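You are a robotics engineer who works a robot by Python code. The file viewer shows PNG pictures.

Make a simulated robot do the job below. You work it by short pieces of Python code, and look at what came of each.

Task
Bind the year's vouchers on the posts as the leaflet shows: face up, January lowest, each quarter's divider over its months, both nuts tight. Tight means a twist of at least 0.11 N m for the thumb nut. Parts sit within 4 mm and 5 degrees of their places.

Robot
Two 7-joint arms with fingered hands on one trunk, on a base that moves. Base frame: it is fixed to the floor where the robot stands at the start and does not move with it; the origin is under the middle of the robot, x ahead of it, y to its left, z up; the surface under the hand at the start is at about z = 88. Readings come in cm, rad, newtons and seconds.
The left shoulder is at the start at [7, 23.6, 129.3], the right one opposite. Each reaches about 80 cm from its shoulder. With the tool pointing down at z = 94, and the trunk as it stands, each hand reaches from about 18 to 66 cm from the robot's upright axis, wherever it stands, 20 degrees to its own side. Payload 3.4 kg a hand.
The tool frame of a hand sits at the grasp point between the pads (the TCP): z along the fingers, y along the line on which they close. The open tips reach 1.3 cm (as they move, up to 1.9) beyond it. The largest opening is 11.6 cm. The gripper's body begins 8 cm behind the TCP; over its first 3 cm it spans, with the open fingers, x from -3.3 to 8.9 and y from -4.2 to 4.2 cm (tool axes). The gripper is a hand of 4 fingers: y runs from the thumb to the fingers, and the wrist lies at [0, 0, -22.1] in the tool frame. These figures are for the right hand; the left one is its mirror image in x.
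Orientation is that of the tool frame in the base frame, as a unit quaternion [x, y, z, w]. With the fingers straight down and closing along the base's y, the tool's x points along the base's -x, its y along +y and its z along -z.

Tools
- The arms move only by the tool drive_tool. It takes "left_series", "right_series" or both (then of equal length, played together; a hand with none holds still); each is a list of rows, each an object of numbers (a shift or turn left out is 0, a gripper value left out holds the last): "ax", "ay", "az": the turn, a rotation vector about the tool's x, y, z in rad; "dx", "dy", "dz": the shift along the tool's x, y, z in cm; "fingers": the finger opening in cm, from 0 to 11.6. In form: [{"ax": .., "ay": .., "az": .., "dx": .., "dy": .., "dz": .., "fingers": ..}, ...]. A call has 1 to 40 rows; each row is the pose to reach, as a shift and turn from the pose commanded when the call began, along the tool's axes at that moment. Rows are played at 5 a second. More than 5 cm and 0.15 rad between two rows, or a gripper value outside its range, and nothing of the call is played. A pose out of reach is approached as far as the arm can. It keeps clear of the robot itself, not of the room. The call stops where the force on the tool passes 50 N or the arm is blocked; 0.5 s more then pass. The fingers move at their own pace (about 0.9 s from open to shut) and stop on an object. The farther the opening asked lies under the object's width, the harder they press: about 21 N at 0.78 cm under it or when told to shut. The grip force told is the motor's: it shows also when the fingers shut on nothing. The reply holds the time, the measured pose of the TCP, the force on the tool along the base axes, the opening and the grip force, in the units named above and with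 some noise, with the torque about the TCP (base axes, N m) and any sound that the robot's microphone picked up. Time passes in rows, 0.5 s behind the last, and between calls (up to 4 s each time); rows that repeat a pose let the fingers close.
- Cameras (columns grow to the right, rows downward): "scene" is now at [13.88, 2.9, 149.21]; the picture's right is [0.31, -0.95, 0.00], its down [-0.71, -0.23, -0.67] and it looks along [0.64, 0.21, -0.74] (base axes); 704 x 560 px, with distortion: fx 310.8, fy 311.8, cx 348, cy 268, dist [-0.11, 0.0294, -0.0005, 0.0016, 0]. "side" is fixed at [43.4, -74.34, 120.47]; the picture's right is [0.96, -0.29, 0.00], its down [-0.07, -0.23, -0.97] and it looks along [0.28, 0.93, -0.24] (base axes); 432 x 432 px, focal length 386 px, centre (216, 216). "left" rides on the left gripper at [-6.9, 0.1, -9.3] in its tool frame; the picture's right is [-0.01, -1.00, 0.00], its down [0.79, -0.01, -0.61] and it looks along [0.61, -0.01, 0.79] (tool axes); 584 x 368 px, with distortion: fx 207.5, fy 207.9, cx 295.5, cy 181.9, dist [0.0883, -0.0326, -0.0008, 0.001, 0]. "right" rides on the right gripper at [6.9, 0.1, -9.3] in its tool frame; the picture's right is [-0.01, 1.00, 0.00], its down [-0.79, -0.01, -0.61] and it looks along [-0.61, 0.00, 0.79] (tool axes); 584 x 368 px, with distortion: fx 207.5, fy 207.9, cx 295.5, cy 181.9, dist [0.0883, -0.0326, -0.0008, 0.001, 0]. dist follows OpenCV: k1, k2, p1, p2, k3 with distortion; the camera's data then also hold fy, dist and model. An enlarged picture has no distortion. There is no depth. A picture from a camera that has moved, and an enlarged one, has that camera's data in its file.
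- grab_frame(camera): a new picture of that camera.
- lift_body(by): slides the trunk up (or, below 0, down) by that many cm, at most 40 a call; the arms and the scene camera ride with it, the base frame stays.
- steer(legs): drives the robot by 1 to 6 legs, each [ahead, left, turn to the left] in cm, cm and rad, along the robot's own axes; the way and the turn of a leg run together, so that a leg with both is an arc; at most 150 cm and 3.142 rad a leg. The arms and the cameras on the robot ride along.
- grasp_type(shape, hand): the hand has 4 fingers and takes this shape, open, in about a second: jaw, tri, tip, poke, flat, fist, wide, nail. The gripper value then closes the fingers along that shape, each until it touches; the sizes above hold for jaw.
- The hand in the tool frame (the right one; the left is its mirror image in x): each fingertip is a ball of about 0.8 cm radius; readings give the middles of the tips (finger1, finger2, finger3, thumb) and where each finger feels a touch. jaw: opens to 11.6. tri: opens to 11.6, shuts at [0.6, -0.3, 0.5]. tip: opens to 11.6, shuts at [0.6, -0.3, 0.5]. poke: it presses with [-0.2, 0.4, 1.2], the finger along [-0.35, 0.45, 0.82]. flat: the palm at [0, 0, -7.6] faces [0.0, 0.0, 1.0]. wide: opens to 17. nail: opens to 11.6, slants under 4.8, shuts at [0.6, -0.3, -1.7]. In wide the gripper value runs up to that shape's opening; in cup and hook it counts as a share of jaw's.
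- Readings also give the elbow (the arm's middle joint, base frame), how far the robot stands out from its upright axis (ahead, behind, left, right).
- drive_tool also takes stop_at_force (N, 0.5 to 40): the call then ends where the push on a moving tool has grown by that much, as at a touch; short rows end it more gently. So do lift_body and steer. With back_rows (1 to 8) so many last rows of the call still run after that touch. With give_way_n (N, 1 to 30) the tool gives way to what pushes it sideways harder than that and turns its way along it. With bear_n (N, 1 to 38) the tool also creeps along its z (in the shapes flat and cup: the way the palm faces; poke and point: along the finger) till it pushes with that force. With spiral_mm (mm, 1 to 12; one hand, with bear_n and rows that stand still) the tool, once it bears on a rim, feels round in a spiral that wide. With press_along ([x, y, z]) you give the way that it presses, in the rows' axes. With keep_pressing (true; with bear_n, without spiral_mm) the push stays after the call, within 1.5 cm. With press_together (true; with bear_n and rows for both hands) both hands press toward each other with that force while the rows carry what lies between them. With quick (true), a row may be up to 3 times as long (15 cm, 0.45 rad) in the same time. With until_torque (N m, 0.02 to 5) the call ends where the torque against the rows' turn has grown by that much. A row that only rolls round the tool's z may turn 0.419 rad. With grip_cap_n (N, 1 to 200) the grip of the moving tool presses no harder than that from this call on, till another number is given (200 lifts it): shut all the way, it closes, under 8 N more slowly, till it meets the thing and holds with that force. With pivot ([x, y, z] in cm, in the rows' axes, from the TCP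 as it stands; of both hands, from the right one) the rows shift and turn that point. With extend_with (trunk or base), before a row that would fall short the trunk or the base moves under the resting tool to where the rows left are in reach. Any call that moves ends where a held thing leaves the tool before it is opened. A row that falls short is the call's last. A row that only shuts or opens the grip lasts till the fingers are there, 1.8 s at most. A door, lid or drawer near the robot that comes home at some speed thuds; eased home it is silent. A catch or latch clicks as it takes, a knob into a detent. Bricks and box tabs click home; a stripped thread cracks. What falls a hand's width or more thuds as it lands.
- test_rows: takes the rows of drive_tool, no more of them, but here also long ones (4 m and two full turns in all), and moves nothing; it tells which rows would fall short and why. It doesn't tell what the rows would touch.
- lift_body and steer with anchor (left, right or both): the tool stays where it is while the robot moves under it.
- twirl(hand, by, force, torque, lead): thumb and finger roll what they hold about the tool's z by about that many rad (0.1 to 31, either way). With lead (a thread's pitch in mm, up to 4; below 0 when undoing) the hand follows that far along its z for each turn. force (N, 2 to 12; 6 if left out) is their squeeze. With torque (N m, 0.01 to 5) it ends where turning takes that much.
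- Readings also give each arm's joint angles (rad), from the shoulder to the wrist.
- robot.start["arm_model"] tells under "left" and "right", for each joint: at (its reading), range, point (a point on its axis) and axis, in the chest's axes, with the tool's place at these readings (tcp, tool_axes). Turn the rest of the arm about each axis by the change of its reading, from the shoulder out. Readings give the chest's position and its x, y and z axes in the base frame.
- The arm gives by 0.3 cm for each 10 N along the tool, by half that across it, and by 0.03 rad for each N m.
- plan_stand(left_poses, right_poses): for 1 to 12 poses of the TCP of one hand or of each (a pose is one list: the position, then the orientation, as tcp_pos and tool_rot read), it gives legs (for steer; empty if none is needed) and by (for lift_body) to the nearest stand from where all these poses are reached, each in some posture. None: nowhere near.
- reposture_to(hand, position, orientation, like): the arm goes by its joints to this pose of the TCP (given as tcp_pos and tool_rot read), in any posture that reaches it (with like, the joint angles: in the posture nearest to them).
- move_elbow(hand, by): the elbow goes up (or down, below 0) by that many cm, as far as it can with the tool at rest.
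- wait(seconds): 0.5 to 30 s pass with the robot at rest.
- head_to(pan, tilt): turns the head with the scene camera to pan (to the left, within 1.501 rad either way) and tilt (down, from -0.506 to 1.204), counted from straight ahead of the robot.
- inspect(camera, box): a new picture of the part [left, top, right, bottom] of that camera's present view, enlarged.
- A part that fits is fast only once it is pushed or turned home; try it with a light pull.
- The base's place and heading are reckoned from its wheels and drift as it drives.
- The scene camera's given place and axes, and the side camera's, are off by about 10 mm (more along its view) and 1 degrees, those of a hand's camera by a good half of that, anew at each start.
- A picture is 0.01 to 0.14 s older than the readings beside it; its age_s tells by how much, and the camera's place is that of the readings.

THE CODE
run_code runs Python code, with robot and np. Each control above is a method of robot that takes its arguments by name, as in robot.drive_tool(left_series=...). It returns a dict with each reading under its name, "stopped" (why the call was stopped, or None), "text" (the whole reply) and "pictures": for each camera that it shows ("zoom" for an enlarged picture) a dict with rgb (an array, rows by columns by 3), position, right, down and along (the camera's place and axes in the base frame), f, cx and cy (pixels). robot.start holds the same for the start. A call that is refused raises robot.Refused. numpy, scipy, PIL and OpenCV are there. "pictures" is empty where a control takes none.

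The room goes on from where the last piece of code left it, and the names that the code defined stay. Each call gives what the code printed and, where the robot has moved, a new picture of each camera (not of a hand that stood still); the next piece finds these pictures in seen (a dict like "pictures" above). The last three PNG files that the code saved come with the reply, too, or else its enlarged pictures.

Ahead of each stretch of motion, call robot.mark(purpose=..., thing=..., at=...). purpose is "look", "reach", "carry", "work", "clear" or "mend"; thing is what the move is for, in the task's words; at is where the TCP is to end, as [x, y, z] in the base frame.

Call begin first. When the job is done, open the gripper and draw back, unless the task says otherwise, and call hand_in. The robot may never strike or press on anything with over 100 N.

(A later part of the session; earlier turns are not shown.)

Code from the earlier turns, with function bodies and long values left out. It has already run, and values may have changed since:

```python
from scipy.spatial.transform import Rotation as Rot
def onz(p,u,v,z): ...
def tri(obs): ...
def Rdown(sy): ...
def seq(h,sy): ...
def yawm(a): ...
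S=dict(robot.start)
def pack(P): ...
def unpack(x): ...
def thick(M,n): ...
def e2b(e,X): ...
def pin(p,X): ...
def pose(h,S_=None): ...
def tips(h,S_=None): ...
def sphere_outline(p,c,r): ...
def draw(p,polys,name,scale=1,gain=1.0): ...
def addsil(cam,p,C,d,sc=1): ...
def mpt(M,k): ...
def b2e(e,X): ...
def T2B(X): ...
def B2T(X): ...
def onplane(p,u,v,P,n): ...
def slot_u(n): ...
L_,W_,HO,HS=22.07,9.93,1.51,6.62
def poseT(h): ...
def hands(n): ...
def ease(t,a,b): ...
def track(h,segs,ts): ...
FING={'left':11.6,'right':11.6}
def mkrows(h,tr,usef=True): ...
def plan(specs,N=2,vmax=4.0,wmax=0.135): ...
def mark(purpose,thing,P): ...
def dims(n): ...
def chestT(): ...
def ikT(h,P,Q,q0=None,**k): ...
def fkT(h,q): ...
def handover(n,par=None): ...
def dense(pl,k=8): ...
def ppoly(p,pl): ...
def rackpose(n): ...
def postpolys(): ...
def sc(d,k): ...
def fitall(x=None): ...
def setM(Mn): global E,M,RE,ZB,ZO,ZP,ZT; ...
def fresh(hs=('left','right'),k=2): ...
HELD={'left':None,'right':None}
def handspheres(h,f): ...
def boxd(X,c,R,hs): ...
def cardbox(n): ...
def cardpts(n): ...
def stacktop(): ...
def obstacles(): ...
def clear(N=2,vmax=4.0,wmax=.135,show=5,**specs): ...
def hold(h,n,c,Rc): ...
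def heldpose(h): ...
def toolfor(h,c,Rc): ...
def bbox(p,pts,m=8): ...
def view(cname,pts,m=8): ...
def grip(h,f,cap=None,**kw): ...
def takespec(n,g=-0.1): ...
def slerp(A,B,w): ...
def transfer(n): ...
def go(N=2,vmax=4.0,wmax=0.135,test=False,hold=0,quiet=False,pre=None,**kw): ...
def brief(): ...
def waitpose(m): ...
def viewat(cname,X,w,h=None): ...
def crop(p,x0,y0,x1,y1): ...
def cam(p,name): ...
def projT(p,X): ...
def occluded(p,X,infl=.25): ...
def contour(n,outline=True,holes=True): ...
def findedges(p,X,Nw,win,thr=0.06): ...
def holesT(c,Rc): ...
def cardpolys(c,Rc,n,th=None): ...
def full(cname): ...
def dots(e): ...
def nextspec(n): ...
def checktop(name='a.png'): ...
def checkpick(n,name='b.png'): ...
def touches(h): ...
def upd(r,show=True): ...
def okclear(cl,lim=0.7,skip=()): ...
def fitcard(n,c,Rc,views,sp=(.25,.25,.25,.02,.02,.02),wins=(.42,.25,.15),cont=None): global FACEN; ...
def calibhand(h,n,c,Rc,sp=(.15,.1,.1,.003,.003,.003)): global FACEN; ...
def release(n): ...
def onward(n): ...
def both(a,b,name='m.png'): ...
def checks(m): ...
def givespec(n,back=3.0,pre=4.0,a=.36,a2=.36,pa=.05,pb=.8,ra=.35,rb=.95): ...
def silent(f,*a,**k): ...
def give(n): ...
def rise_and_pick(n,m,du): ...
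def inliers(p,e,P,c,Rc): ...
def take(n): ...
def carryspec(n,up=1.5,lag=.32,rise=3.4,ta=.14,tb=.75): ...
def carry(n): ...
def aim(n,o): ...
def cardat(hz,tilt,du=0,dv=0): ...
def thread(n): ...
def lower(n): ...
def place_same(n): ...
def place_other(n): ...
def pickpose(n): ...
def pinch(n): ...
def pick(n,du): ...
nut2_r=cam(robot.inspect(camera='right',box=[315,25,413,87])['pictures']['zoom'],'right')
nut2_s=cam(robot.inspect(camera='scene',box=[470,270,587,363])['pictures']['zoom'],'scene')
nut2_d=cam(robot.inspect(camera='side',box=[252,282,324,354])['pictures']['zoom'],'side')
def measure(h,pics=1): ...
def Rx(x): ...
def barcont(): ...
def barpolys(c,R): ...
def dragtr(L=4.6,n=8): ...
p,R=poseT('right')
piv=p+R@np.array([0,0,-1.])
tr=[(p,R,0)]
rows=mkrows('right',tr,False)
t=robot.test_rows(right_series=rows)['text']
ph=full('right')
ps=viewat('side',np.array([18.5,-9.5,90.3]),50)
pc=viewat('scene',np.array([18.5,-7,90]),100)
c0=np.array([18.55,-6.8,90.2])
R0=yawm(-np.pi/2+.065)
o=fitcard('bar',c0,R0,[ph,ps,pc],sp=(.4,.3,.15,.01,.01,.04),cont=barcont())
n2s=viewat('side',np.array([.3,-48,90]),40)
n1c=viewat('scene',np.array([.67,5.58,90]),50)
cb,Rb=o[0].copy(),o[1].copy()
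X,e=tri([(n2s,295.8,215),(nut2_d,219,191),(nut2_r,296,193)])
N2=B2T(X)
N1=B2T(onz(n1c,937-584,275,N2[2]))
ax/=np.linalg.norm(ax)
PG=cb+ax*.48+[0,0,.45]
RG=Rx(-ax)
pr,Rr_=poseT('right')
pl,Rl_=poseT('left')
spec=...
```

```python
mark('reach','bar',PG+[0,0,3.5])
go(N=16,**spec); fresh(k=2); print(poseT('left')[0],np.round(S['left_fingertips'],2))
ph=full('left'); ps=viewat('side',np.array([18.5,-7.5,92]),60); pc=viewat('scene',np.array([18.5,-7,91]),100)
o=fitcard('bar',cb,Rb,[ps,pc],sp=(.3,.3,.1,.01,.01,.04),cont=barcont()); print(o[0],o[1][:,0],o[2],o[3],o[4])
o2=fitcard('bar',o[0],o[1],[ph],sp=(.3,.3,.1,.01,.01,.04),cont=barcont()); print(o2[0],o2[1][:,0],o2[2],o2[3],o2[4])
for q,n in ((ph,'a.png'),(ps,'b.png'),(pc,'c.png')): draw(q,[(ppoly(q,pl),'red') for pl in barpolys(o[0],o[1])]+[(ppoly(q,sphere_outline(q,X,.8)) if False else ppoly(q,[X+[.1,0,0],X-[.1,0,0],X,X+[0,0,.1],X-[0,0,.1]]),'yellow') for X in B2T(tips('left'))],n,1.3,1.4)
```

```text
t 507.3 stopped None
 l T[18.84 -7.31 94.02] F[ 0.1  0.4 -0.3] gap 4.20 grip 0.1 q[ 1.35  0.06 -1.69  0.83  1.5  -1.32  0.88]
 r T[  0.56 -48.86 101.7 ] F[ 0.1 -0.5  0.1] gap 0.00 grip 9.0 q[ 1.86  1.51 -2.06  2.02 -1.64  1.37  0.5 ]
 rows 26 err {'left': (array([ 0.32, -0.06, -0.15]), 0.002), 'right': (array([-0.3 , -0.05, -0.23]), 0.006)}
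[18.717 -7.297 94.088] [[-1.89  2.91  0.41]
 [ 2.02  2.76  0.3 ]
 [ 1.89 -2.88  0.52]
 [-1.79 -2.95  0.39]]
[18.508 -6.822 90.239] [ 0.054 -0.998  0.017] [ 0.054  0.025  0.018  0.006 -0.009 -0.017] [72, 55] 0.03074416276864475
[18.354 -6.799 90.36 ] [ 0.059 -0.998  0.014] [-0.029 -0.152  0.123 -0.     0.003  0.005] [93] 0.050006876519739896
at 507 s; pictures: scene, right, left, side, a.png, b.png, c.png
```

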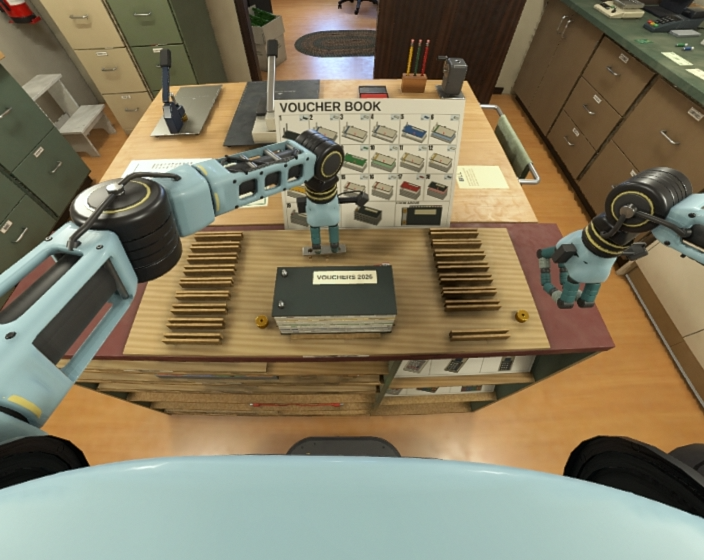

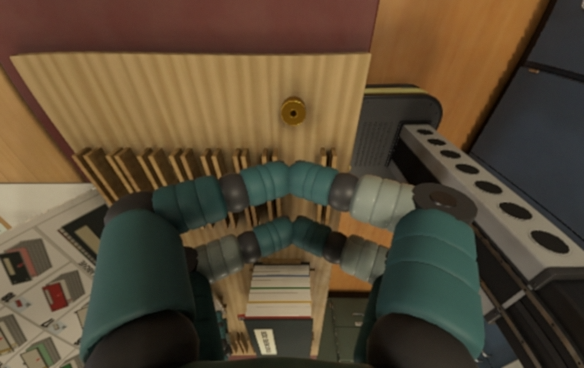

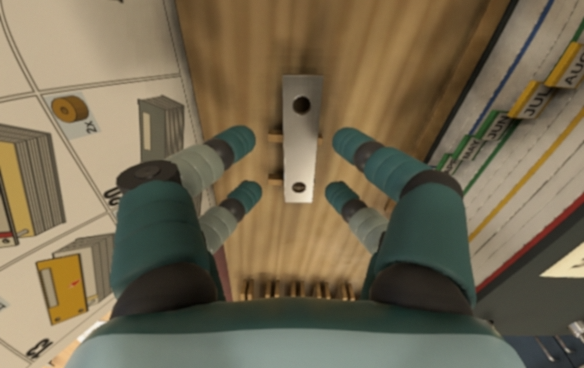

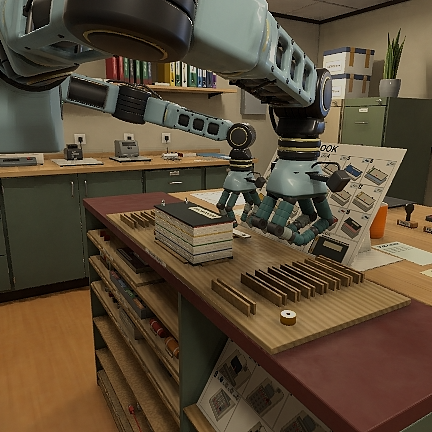

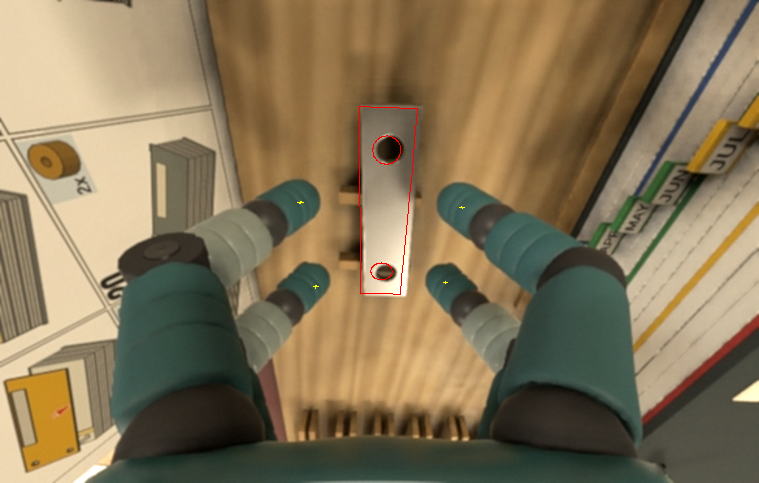

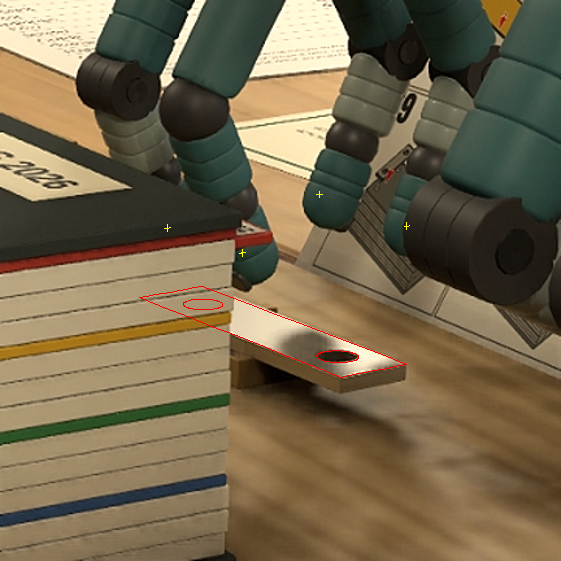

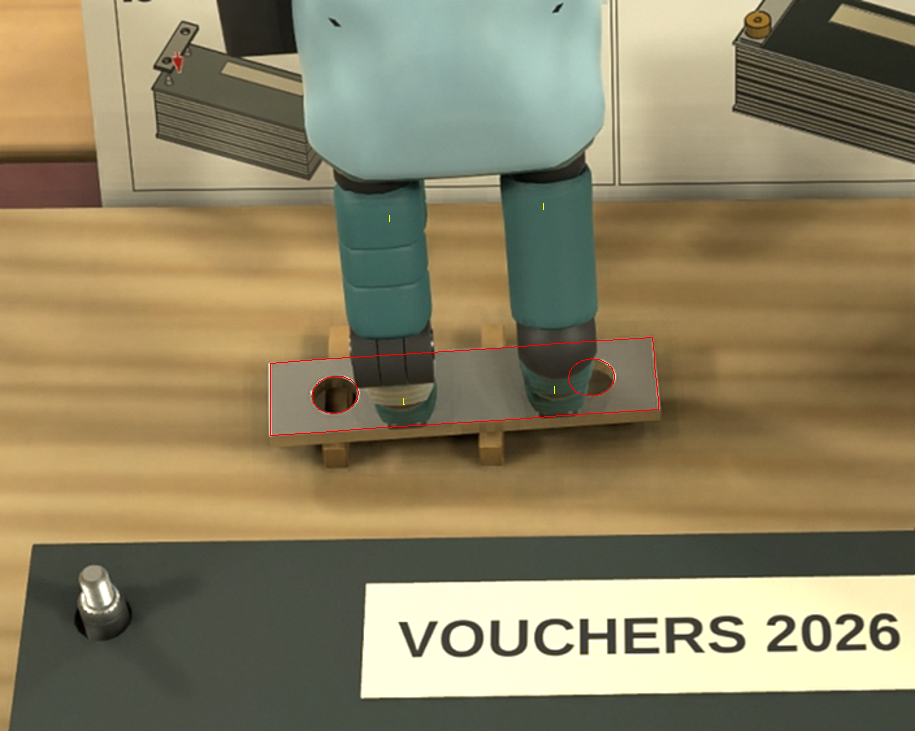

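```python
cb,Rb=o[0].copy(),yawm(-np.pi/2+.057); cb[2]=90.22
RG=Rx([-.057,.998,0])
print(poseT('left')[1])
```

```text
[[-0.072  0.997 -0.   ]
 [ 0.997  0.072 -0.002]
 [-0.002 -0.    -1.   ]]
at 507 s; pictures: none, as the robot has not moved
```

```python
PG=np.array([18.35,-7.28,90.9])
mark('reach','bar',PG)
go(N=5,left=[(PG+[0,0,3.1],RG,None,0,.5),(PG,None,3.3,0,1)],stop_at_force=4); fresh(('left',),k=2); print(poseT('left')[0],np.round(S['left_fingertips'],2))
ph=full('left'); ps=viewat('side',np.array([19,-8.5,90.6]),36); pc=viewat('scene',np.array([18.5,-7,90.2]),80)
o2=fitcard('bar',cb,Rb,[ph],sp=(.3,.3,.2,.01,.01,.04),cont=barcont()); print(o2[0],o2[1][:,0],o2[2],o2[3],o2[4])
p,R=poseT('left'); print('bar in hand',(o2[0]-p)@R)
for q,n in ((ph,'a.png'),(ps,'b.png'),(pc,'c.png')): draw(q,[(ppoly(q,pl),'red') for pl in barpolys(cb,Rb)]+[(ppoly(q,[X+[.1,0,0],X-[.1,0,0],X,X+[0,0,.1],X-[0,0,.8]]),'yellow') for X in B2T(tips('left'))],n,1.4,1.4)
```

```text
t 509.4 stopped None
 l T[18.58 -7.22 90.78] F[ 0.6  0.2 -0.4] gap 3.09 grip 0.1 q[ 1.29  0.02 -1.7   0.76  1.47 -1.28  0.84]
 r T[  0.55 -48.88 101.7 ] F[ 0.5  0.7 -0.7] gap 0.00 grip 9.0 q[ 1.86  1.51 -2.06  2.02 -1.64  1.37  0.5 ]
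 rows 5 err {'left': (array([ 0.23,  0.06, -0.12]), 0.006)}
[18.454 -7.355 90.871] [[-1.9   2.55  0.56]
 [ 1.96  2.54  0.51]
 [ 1.91 -2.37  0.48]
 [-1.79 -2.39  0.51]]
[18.442 -7.064 90.532] [ 0.068 -0.998 -0.   ] [ 0.238 -0.079  0.312 -0.     0.     0.011] [101] 0.048983219232133314
bar in hand [0.291 0.005 0.339]
at 509 s; pictures: scene, left, side, a.png, b.png, c.png
```

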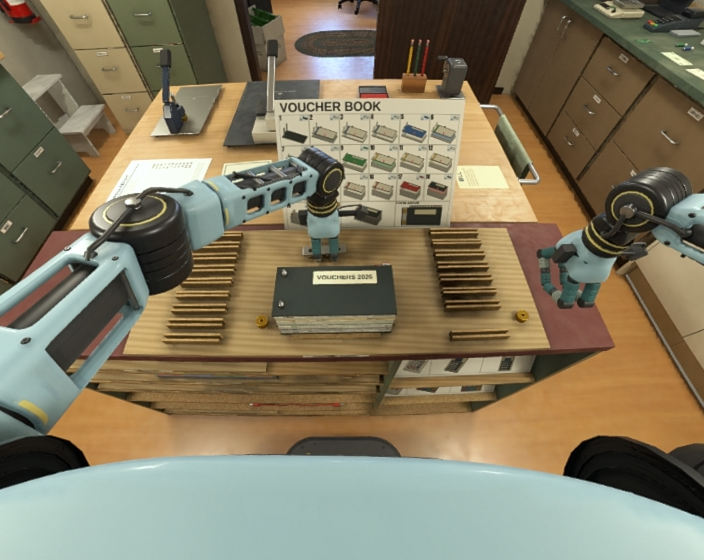

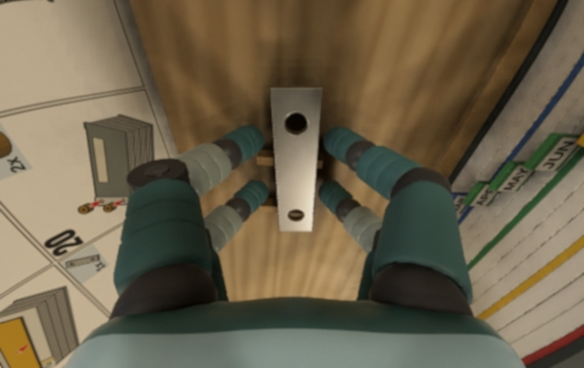

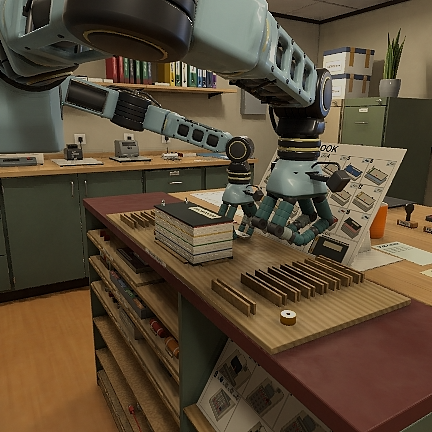

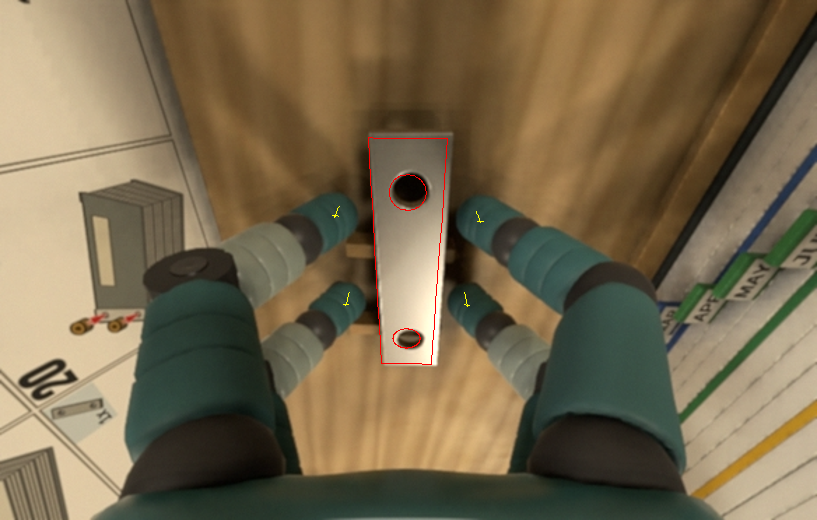

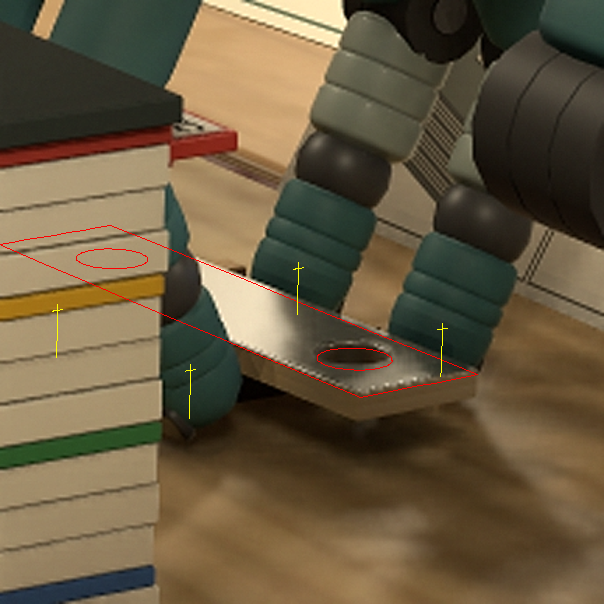

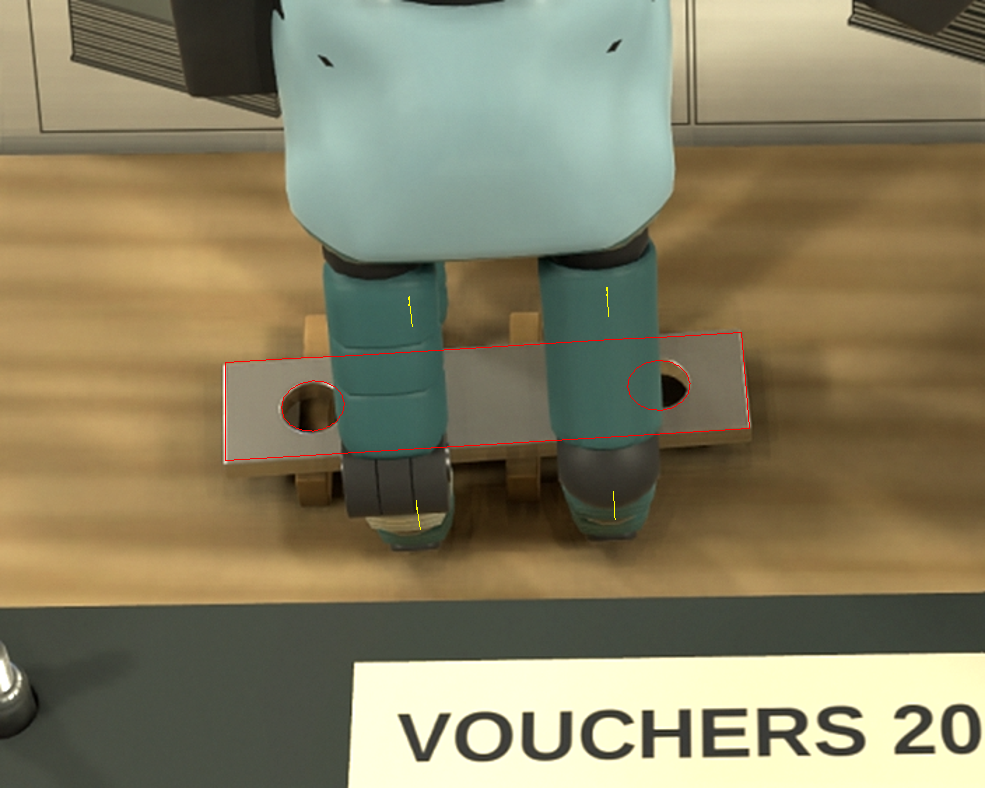

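```python
r=grip('left',0,8); brief(); print(np.round(S['left_fingertips'],2))
print(touches('left'))
if touches('left')>=3 and 1.8<S['left_finger_gap']<2.6:
    fresh(('left',),k=1); p,R=poseT('left'); mark('carry','bar',p+[0,0,2.5])
    r=upd(robot.drive_tool(left_series=mkrows('left',[(p+[0,0,z],R,0) for z in (.4,1.2,2.0,2.5)],False)),False); brief(); print(np.round(S['left_fingertips'],2))
fresh(('left',),k=2); p,R=poseT('left')
ph=full('left'); ps=viewat('side',p+[.5,-1,-.4],40); pc=viewat('scene',p+[0,.3,-.5],80)
c0=p+R@np.array([.4,0,.4])
o=fitcard('bar',c0,Rb,[ps,pc],sp=(.3,.3,.3,.03,.03,.04),cont=barcont()); print(o[0],o[1][:,0],o[2],o[3],o[4]); print('in hand (world cams)',(o[0]-p)@R,Rot.from_matrix(R.T@o[1]).as_rotvec())
o2=fitcard('bar',c0,Rb,[ph],sp=(.3,.3,.2,.02,.02,.04),cont=barcont()); print('in hand (hand cam)',(o2[0]-p)@R,Rot.from_matrix(R.T@o2[1]).as_rotvec())
for q,n in ((ph,'a.png'),(ps,'b.png'),(pc,'c.png')): draw(q,[(ppoly(q,pl),'red') for pl in barpolys(o[0],o[1])],n,1.3,1.4)
```

```text
t 510.4 stopped None
 l T[18.61 -7.21 90.75] F[-0.8  1.2 -0.9] gap 1.95 grip 8.3 q[ 1.29  0.02 -1.7   0.75  1.47 -1.28  0.83]
 r T[  0.57 -48.88 101.69] F[-0.4  0.1  0.4] gap 0.00 grip 9.0 q[ 1.86  1.51 -2.06  2.02 -1.64  1.37  0.5 ]
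 left_mean force: [-0.33, 0.06, 0.0] | left_touch: [[-1.87, 1.27, 0.44], [1.77, 1.29, 0.4], [1.95, -1.09, 0.57], [-1.77, -1.09, 0.35]] | right_mean force: [-0.13, 0.28, 0.1]
[[-1.85  1.88  0.51]
 [ 1.91  1.86  0.36]
 [ 1.87 -1.69  0.41]
 [-1.79 -1.49  0.42]]
4
t 511.7 stopped None
 l T[18.45 -7.31 93.37] F[ 0.2 -0.7  0.1] gap 1.89 grip 7.9 q[ 1.36  0.07 -1.73  0.86  1.52 -1.3   0.89]
 r T[  0.56 -48.88 101.69] F[-0.3  0.4 -0.6] gap 0.00 grip 8.7 q[ 1.86  1.52 -2.06  2.02 -1.64  1.38  0.5 ]
 left_touch: [[-1.86, 1.27, 0.45], [1.79, 1.25, 0.4], [1.91, -1.12, 0.49], [-1.82, -1.02, 0.35]]
[[-1.85  1.88  0.51]
 [ 1.91  1.86  0.36]
 [ 1.87 -1.69  0.41]
 [-1.79 -1.49  0.42]]
[18.528 -6.866 92.971] [ 0.063 -0.998  0.011] [-0.04   0.338 -0.091  0.001 -0.011  0.006] [35, 45] 0.022695296744969763
in hand (world cams) [0.441 0.338 0.49 ] [ 0.013  3.129 -0.004]
in hand (hand cam) [0.423 0.15  0.397] [ 0.025  3.14  -0.001]
at 512 s; pictures: scene, left, side, a.png, b.png, c.png
```

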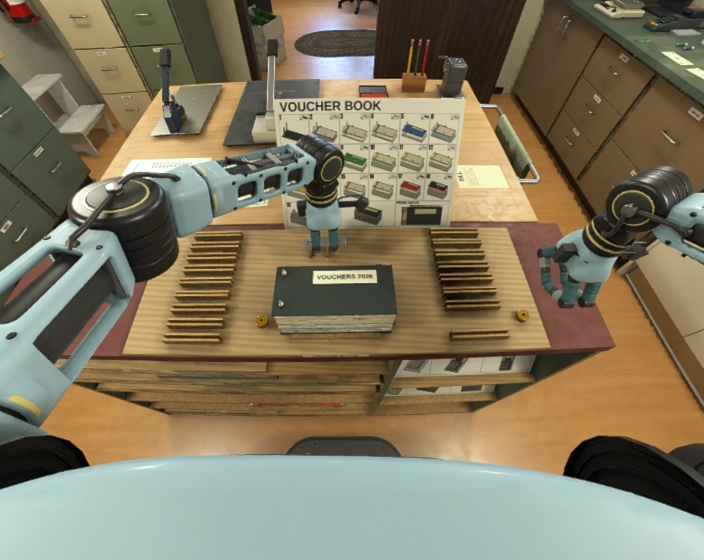

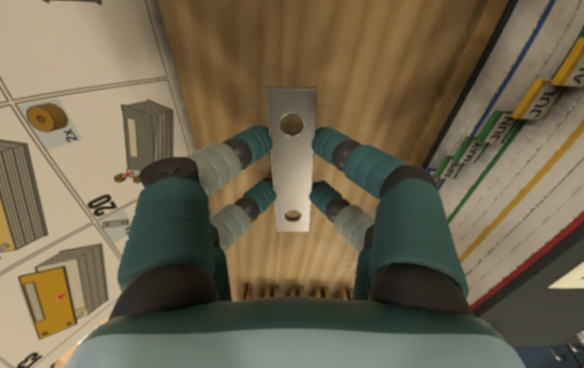

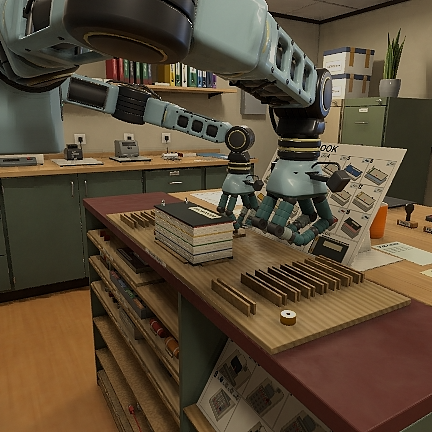

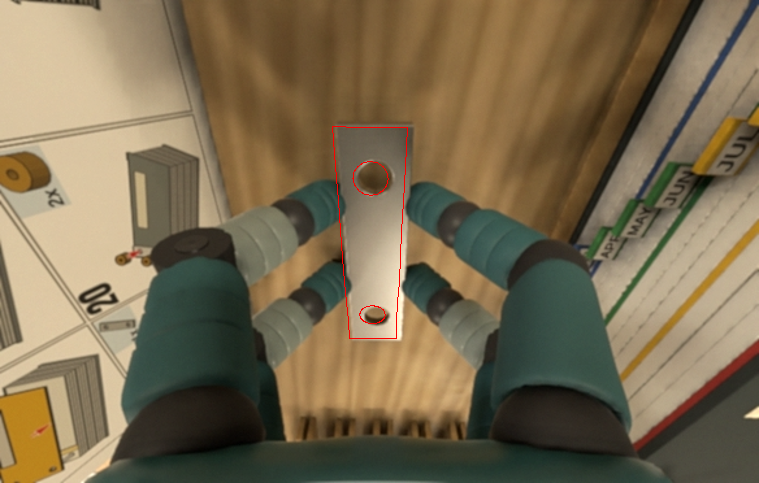

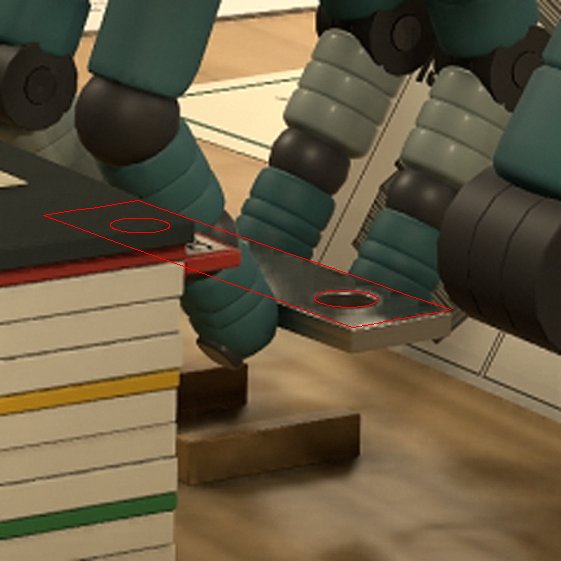

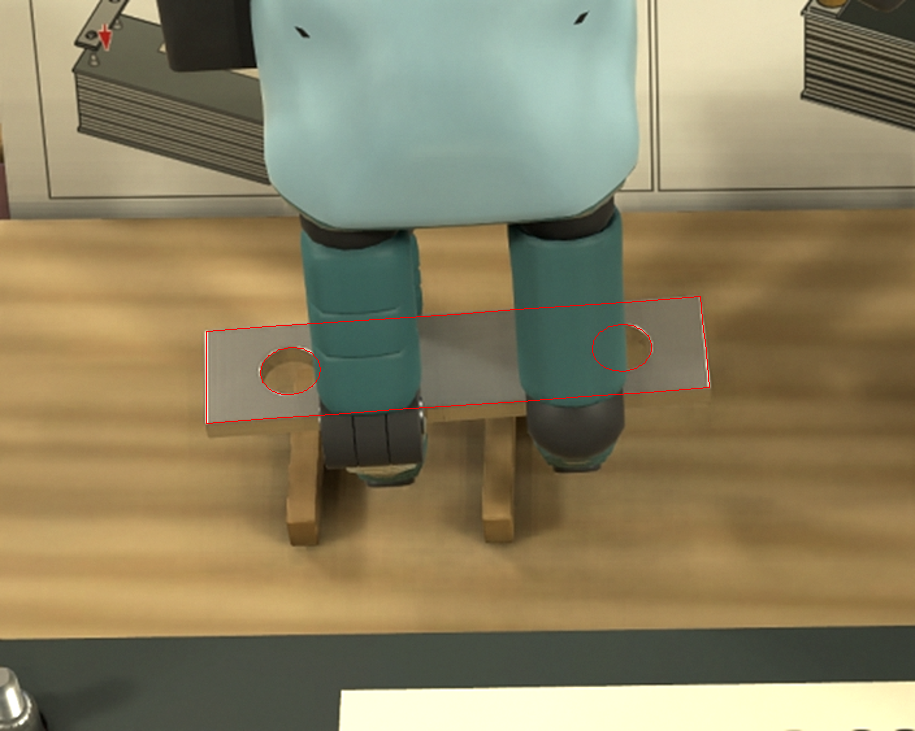

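```python
BH=np.array([.43,.18,.43]); RP=Rx([1,0,0]); PB=np.array([HS/2,0,100.6])-RP@BH
p,R=poseT('left')
spec=dict(left=[(np.array([p[0],p[1],103.]),None,None,0,.45),(np.array([PB[0],PB[1],103.]),RP,None,.2,.88),(PB,None,None,.72,1)])
assert go(N=16,test=True,**spec); clear(N=16,**spec)
mark('carry','bar',PB)
go(N=16,**spec)
def barmeas(show=True,c0=None):
    global ph,ps,pc
    fresh(('left',),k=2); p,R=poseT('left'); c0=p+R@BH if c0 is None else c0
    ph=full('left'); ps=viewat('side',c0+[0,0,-.3],50); pc=viewat('scene',c0+[0,0,-.3],85)
    o=fitcard('bar',c0,np.eye(3),[ps,pc],sp=(.3,.3,.3,.02,.02,.04),cont=barcont()); print('world cams',o[0],'axis',o[1][:,0],o[3],round(o[4],3),'in hand',(o[0]-p)@R)
    print(' holes',[np.round(o[0]+o[1][:,0]*s*HS/2,2) for s in (-1,1)])
    o2=fitcard('bar',c0,np.eye(3),[ph],sp=(.3,.3,.2,.02,.02,.04),cont=barcont()); print('hand cam',o2[0],o2[1][:,0],'in hand',(o2[0]-p)@R)
    if show:
        for q,n in ((ph,'a.png'),(ps,'b.png'),(pc,'c.png')): draw(q,[(ppoly(q,pl),'red') for pl in barpolys(o[0],o[1])]+[(ppoly(q,pl),'cyan') for pl in postpolys()[:2]],n,1.4,1.3)
    return o,o2
o,o2=barmeas()
```

```text
28 rows; clearances [('l-post0', (0.1, 28)), ('l-post6', (0.7, 28)), ('l-stack', (1.3, 28)), ('l-board', (3.1, 1)), ('l-leaflet', (5.6, 1))]
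t 517.7 stopped None
 l T[  3.09   0.31 100.95] F[ 0.7  0.1 -0.9] gap 1.80 grip 8.3 q[ 1.54  0.68 -1.76  1.98  1.46 -1.39 -0.25]
 r T[  0.54 -48.85 101.71] F[ 0.3  0.7 -0.5] gap 0.00 grip 8.9 q[ 1.86  1.51 -2.07  2.02 -1.64  1.37  0.5 ]
 left_touch: [[-1.84, 1.29, 0.45], [1.88, 1.26, 0.39], [1.87, -1.11, 0.45], [-1.83, -1.11, 0.48]]
 rows 28 err {'left': (array([ 0.21,  0.13, -0.08]), 0.003)}
world cams [  3.534   0.26  100.498] axis [ 1.     0.009 -0.005] [22, 25] 0.022 in hand [0.536 0.081 0.602]
 holes [array([  0.22,   0.23, 100.51]), array([  6.84,   0.29, 100.48])]
hand cam [  3.356   0.189 100.706] [ 1.     0.004 -0.001] in hand [0.358 0.153 0.394]
at 518 s; pictures: scene, left, side, a.png, b.png, c.png
```

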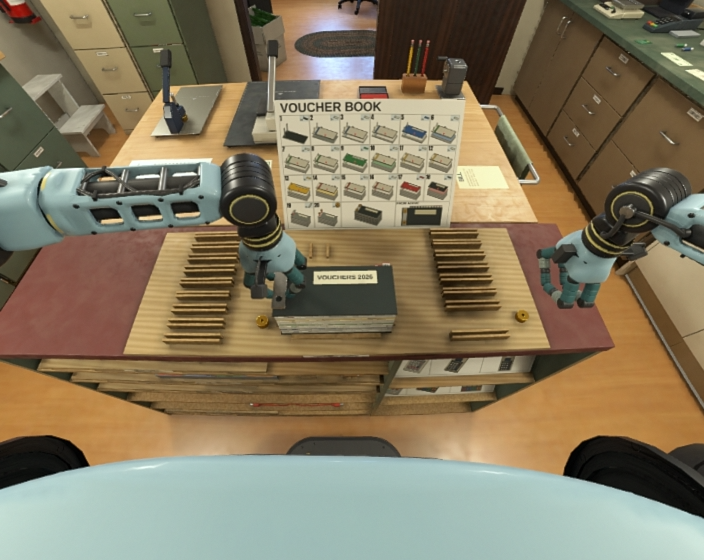

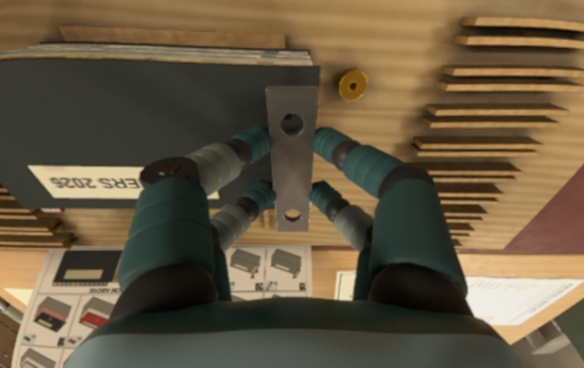

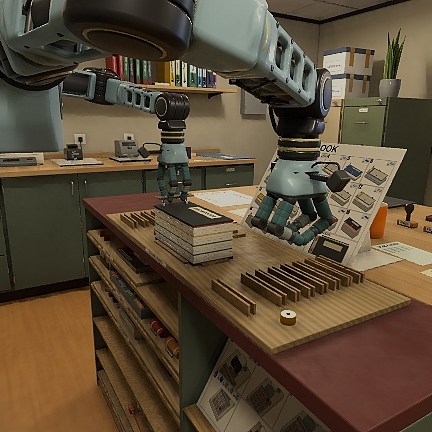

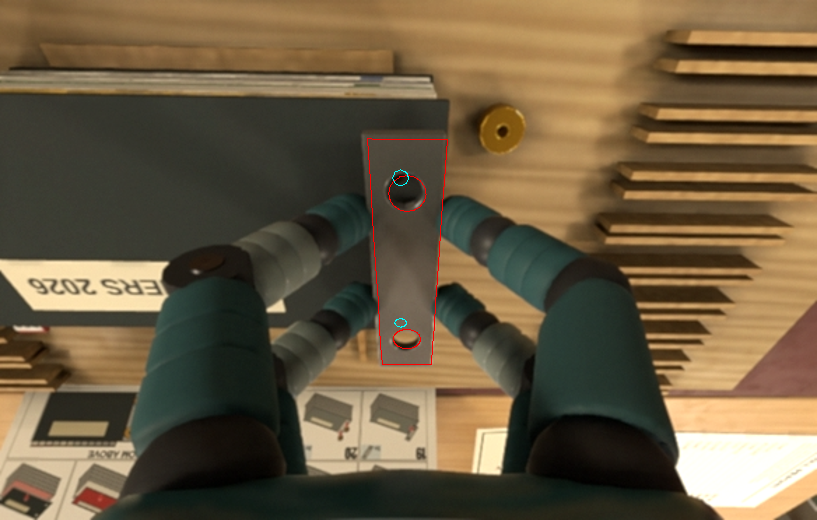

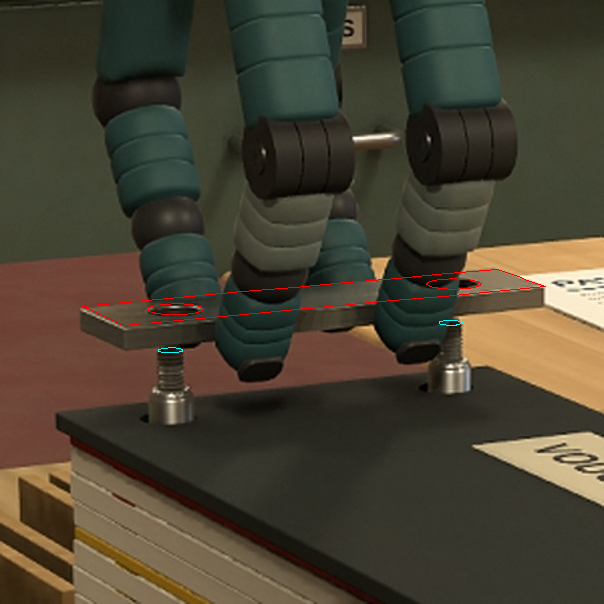

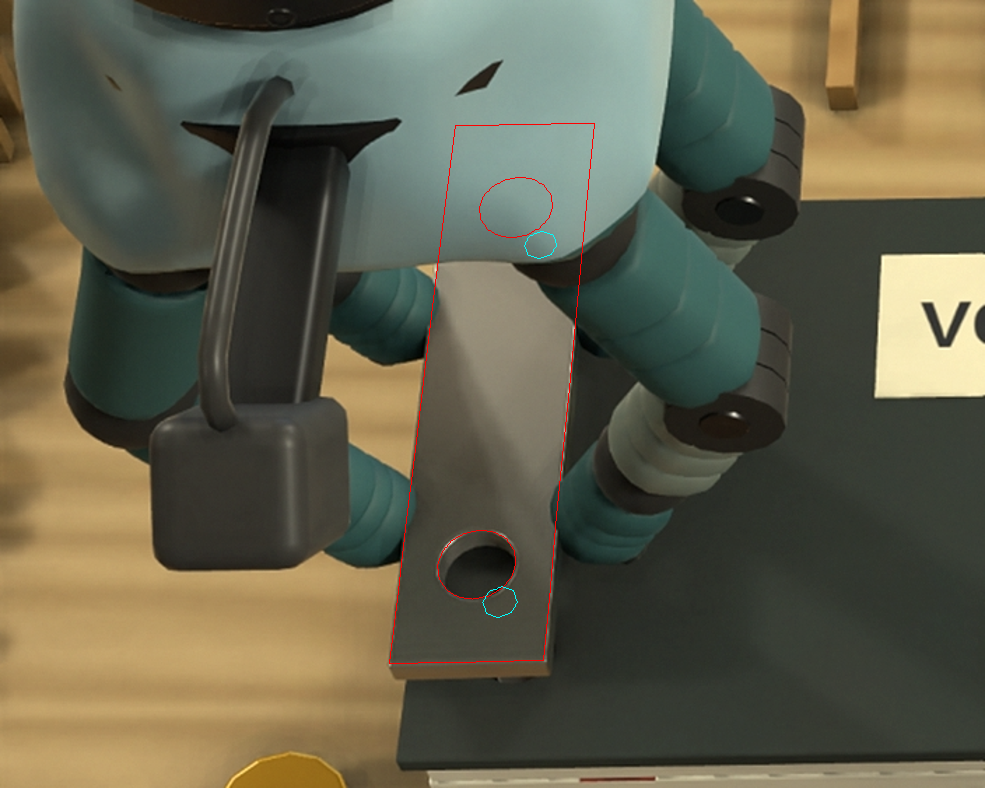

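```python
p,R=poseT('left'); d=np.array([HS/2,0,99.62])-o[0]
Rn=yawm(-.007)@R
mark('carry','bar',p+d)
go(N=5,left=[(p+[d[0],d[1],0],Rn,None,0,.55),(p+d,None,None,.25,1)],stop_at_force=3)
o,o2=barmeas()
```

```text
t 519.3 stopped None
 l T[  2.79   0.04 100.13] F[-0.8 -0.1 -0.4] gap 1.80 grip 8.0 q[ 1.52  0.67 -1.76  1.98  1.44 -1.38 -0.24]
 r T[  0.55 -48.87 101.7 ] F[-0.4  0.7 -0.2] gap 0.00 grip 9.2 q[ 1.86  1.51 -2.07  2.02 -1.64  1.37  0.5 ]
 left_touch: [[-1.9, 1.27, 0.49], [1.89, 1.32, 0.42], [1.9, -1.12, 0.5], [-1.74, -1.06, 0.47]]
 rows 5 err {'left': (array([ 0.02, -0.05, -0.09]), 0.006)}
world cams [ 3.275 -0.033 99.646] axis [ 1.     0.01  -0.005] [24, 21] 0.021 in hand [0.637 0.016 0.46 ]
 holes [array([-0.04, -0.07, 99.66]), array([ 6.58, -0.  , 99.63])]
hand cam [ 3.035 -0.127 99.714] [ 1.    -0.    -0.008] in hand [0.398 0.111 0.392]
at 519 s; pictures: scene, left, side, a.png, b.png, c.png
```

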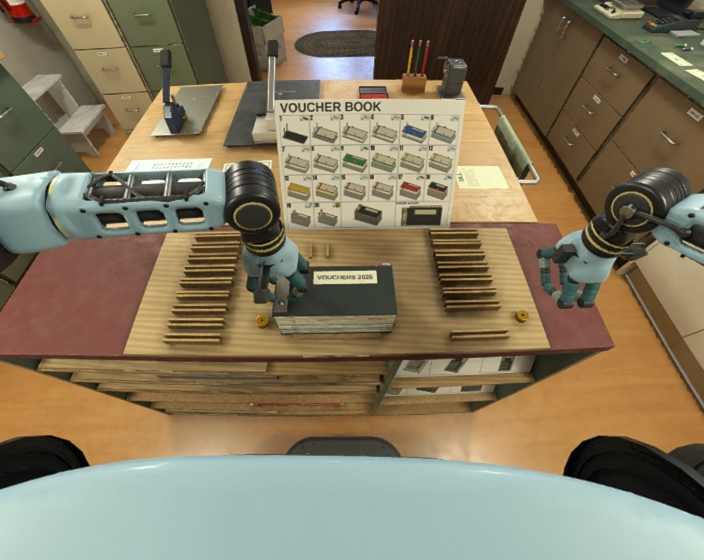

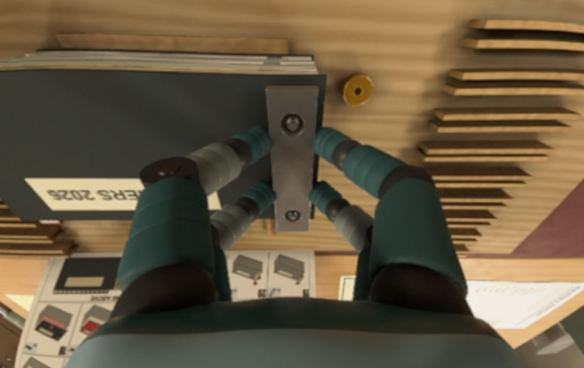

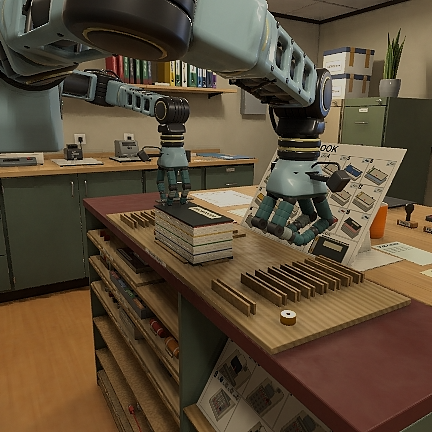

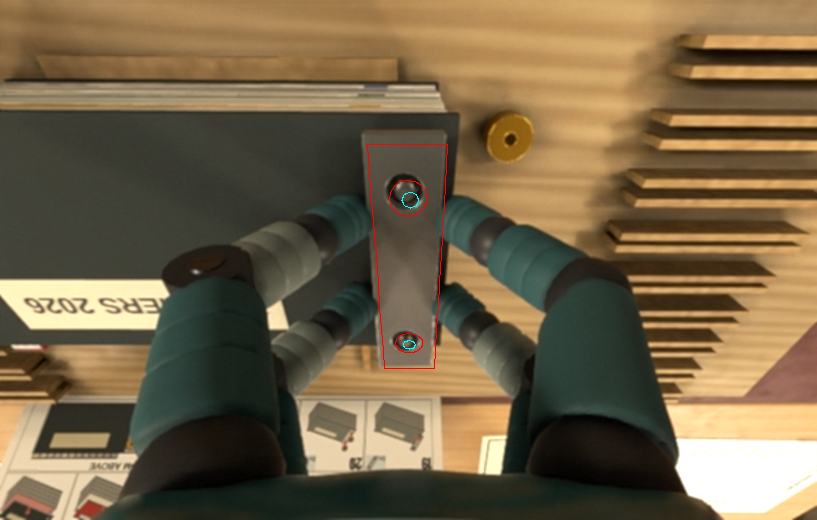

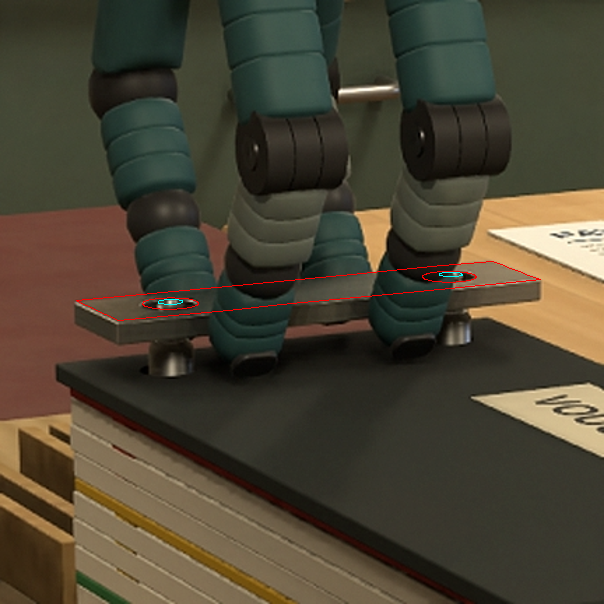

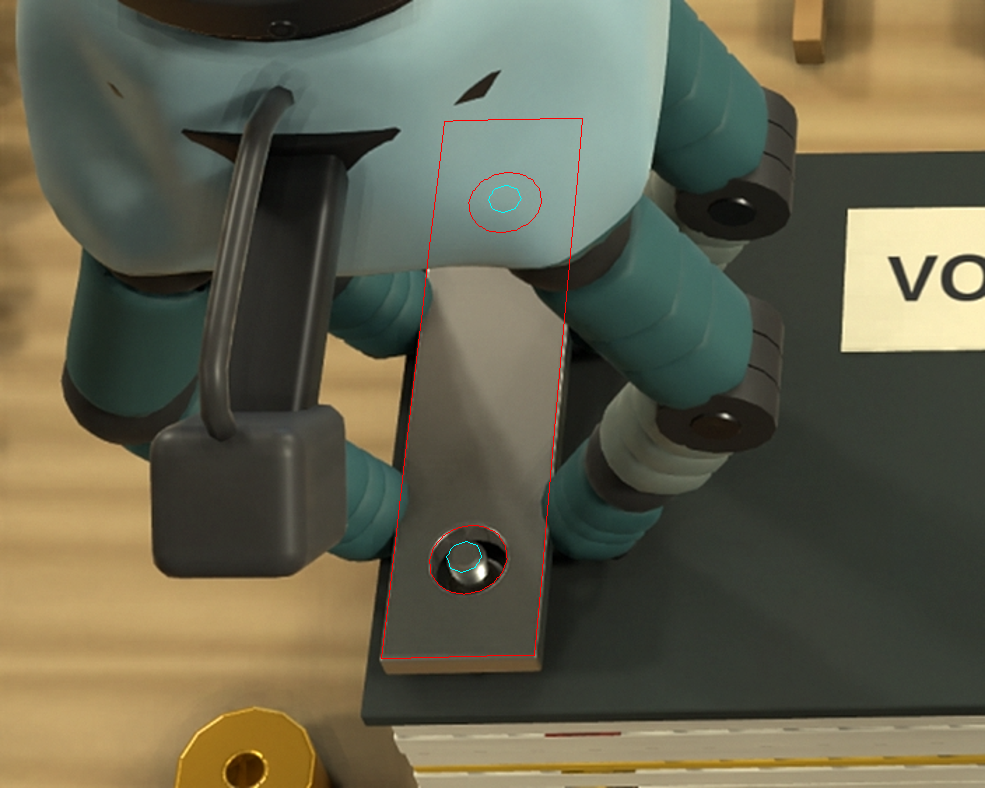

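```python
p,R=poseT('left'); P1=p+[.02,.03,-.17]
mark('carry','bar',P1)
rows=mkrows('left',[(p+[.02,.03,-.1],R,0),(P1,R,0),(P1,R,0)],False)
r=upd(robot.drive_tool(left_series=rows,stop_at_force=2),False); brief()
mark('clear','bar',P1+[0,0,2.5])
fresh(('left',),k=1); p,R=poseT('left')
rows=mkrows('left',[(p,R,2.7),(p,R,3.3),(p+[0,0,.3],R,3.7),(p+[0,0,1.3],R,4.0),(p+[0,0,2.5],R,4.2)])
r=upd(robot.drive_tool(left_series=rows),False); FING['left']=4.2; brief()
o,o2=barmeas(c0=np.array([HS/2,0,98.62]))
```

```text
t 520.5 stopped None
 l T[ 2.84  0.07 99.84] F[-0.2 -0.5  0. ] gap 1.80 grip 7.9 q[ 1.52  0.67 -1.77  1.97  1.44 -1.38 -0.24]
 r T[  0.54 -48.87 101.7 ] F[ 0.2 -0.3 -0.5] gap 0.00 grip 8.9 q[ 1.86  1.51 -2.07  2.02 -1.64  1.37  0.5 ]
 left_touch: [[-1.75, 1.32, 0.54], [1.93, 1.26, 0.52], [1.9, -1.11, 0.47], [-1.82, -1.07, 0.58]]
t 522.8 stopped None
 l T[  2.87  -0.   102.23] F[-0.4  0.8 -0.7] gap 4.27 grip 0.0 q[ 1.55  0.68 -1.73  1.99  1.48 -1.42 -0.24]
 r T[  0.53 -48.87 101.71] F[-0.5  0.1  0.5] gap 0.00 grip 9.3 q[ 1.86  1.51 -2.07  2.02 -1.64  1.37  0.5 ]
world cams [ 3.269  0.05  98.703] axis [ 1.     0.008 -0.001] [32, 60] 0.022 in hand [0.53  0.024 3.757]
 holes [array([-0.04,  0.02, 98.71]), array([ 6.58,  0.08, 98.7 ])]
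hand cam [ 3.095 -0.14  98.852] [ 1.   -0.01 -0.01] in hand [0.357 0.216 3.607]
at 523 s; pictures: scene, left, side, a.png, b.png, c.png
```

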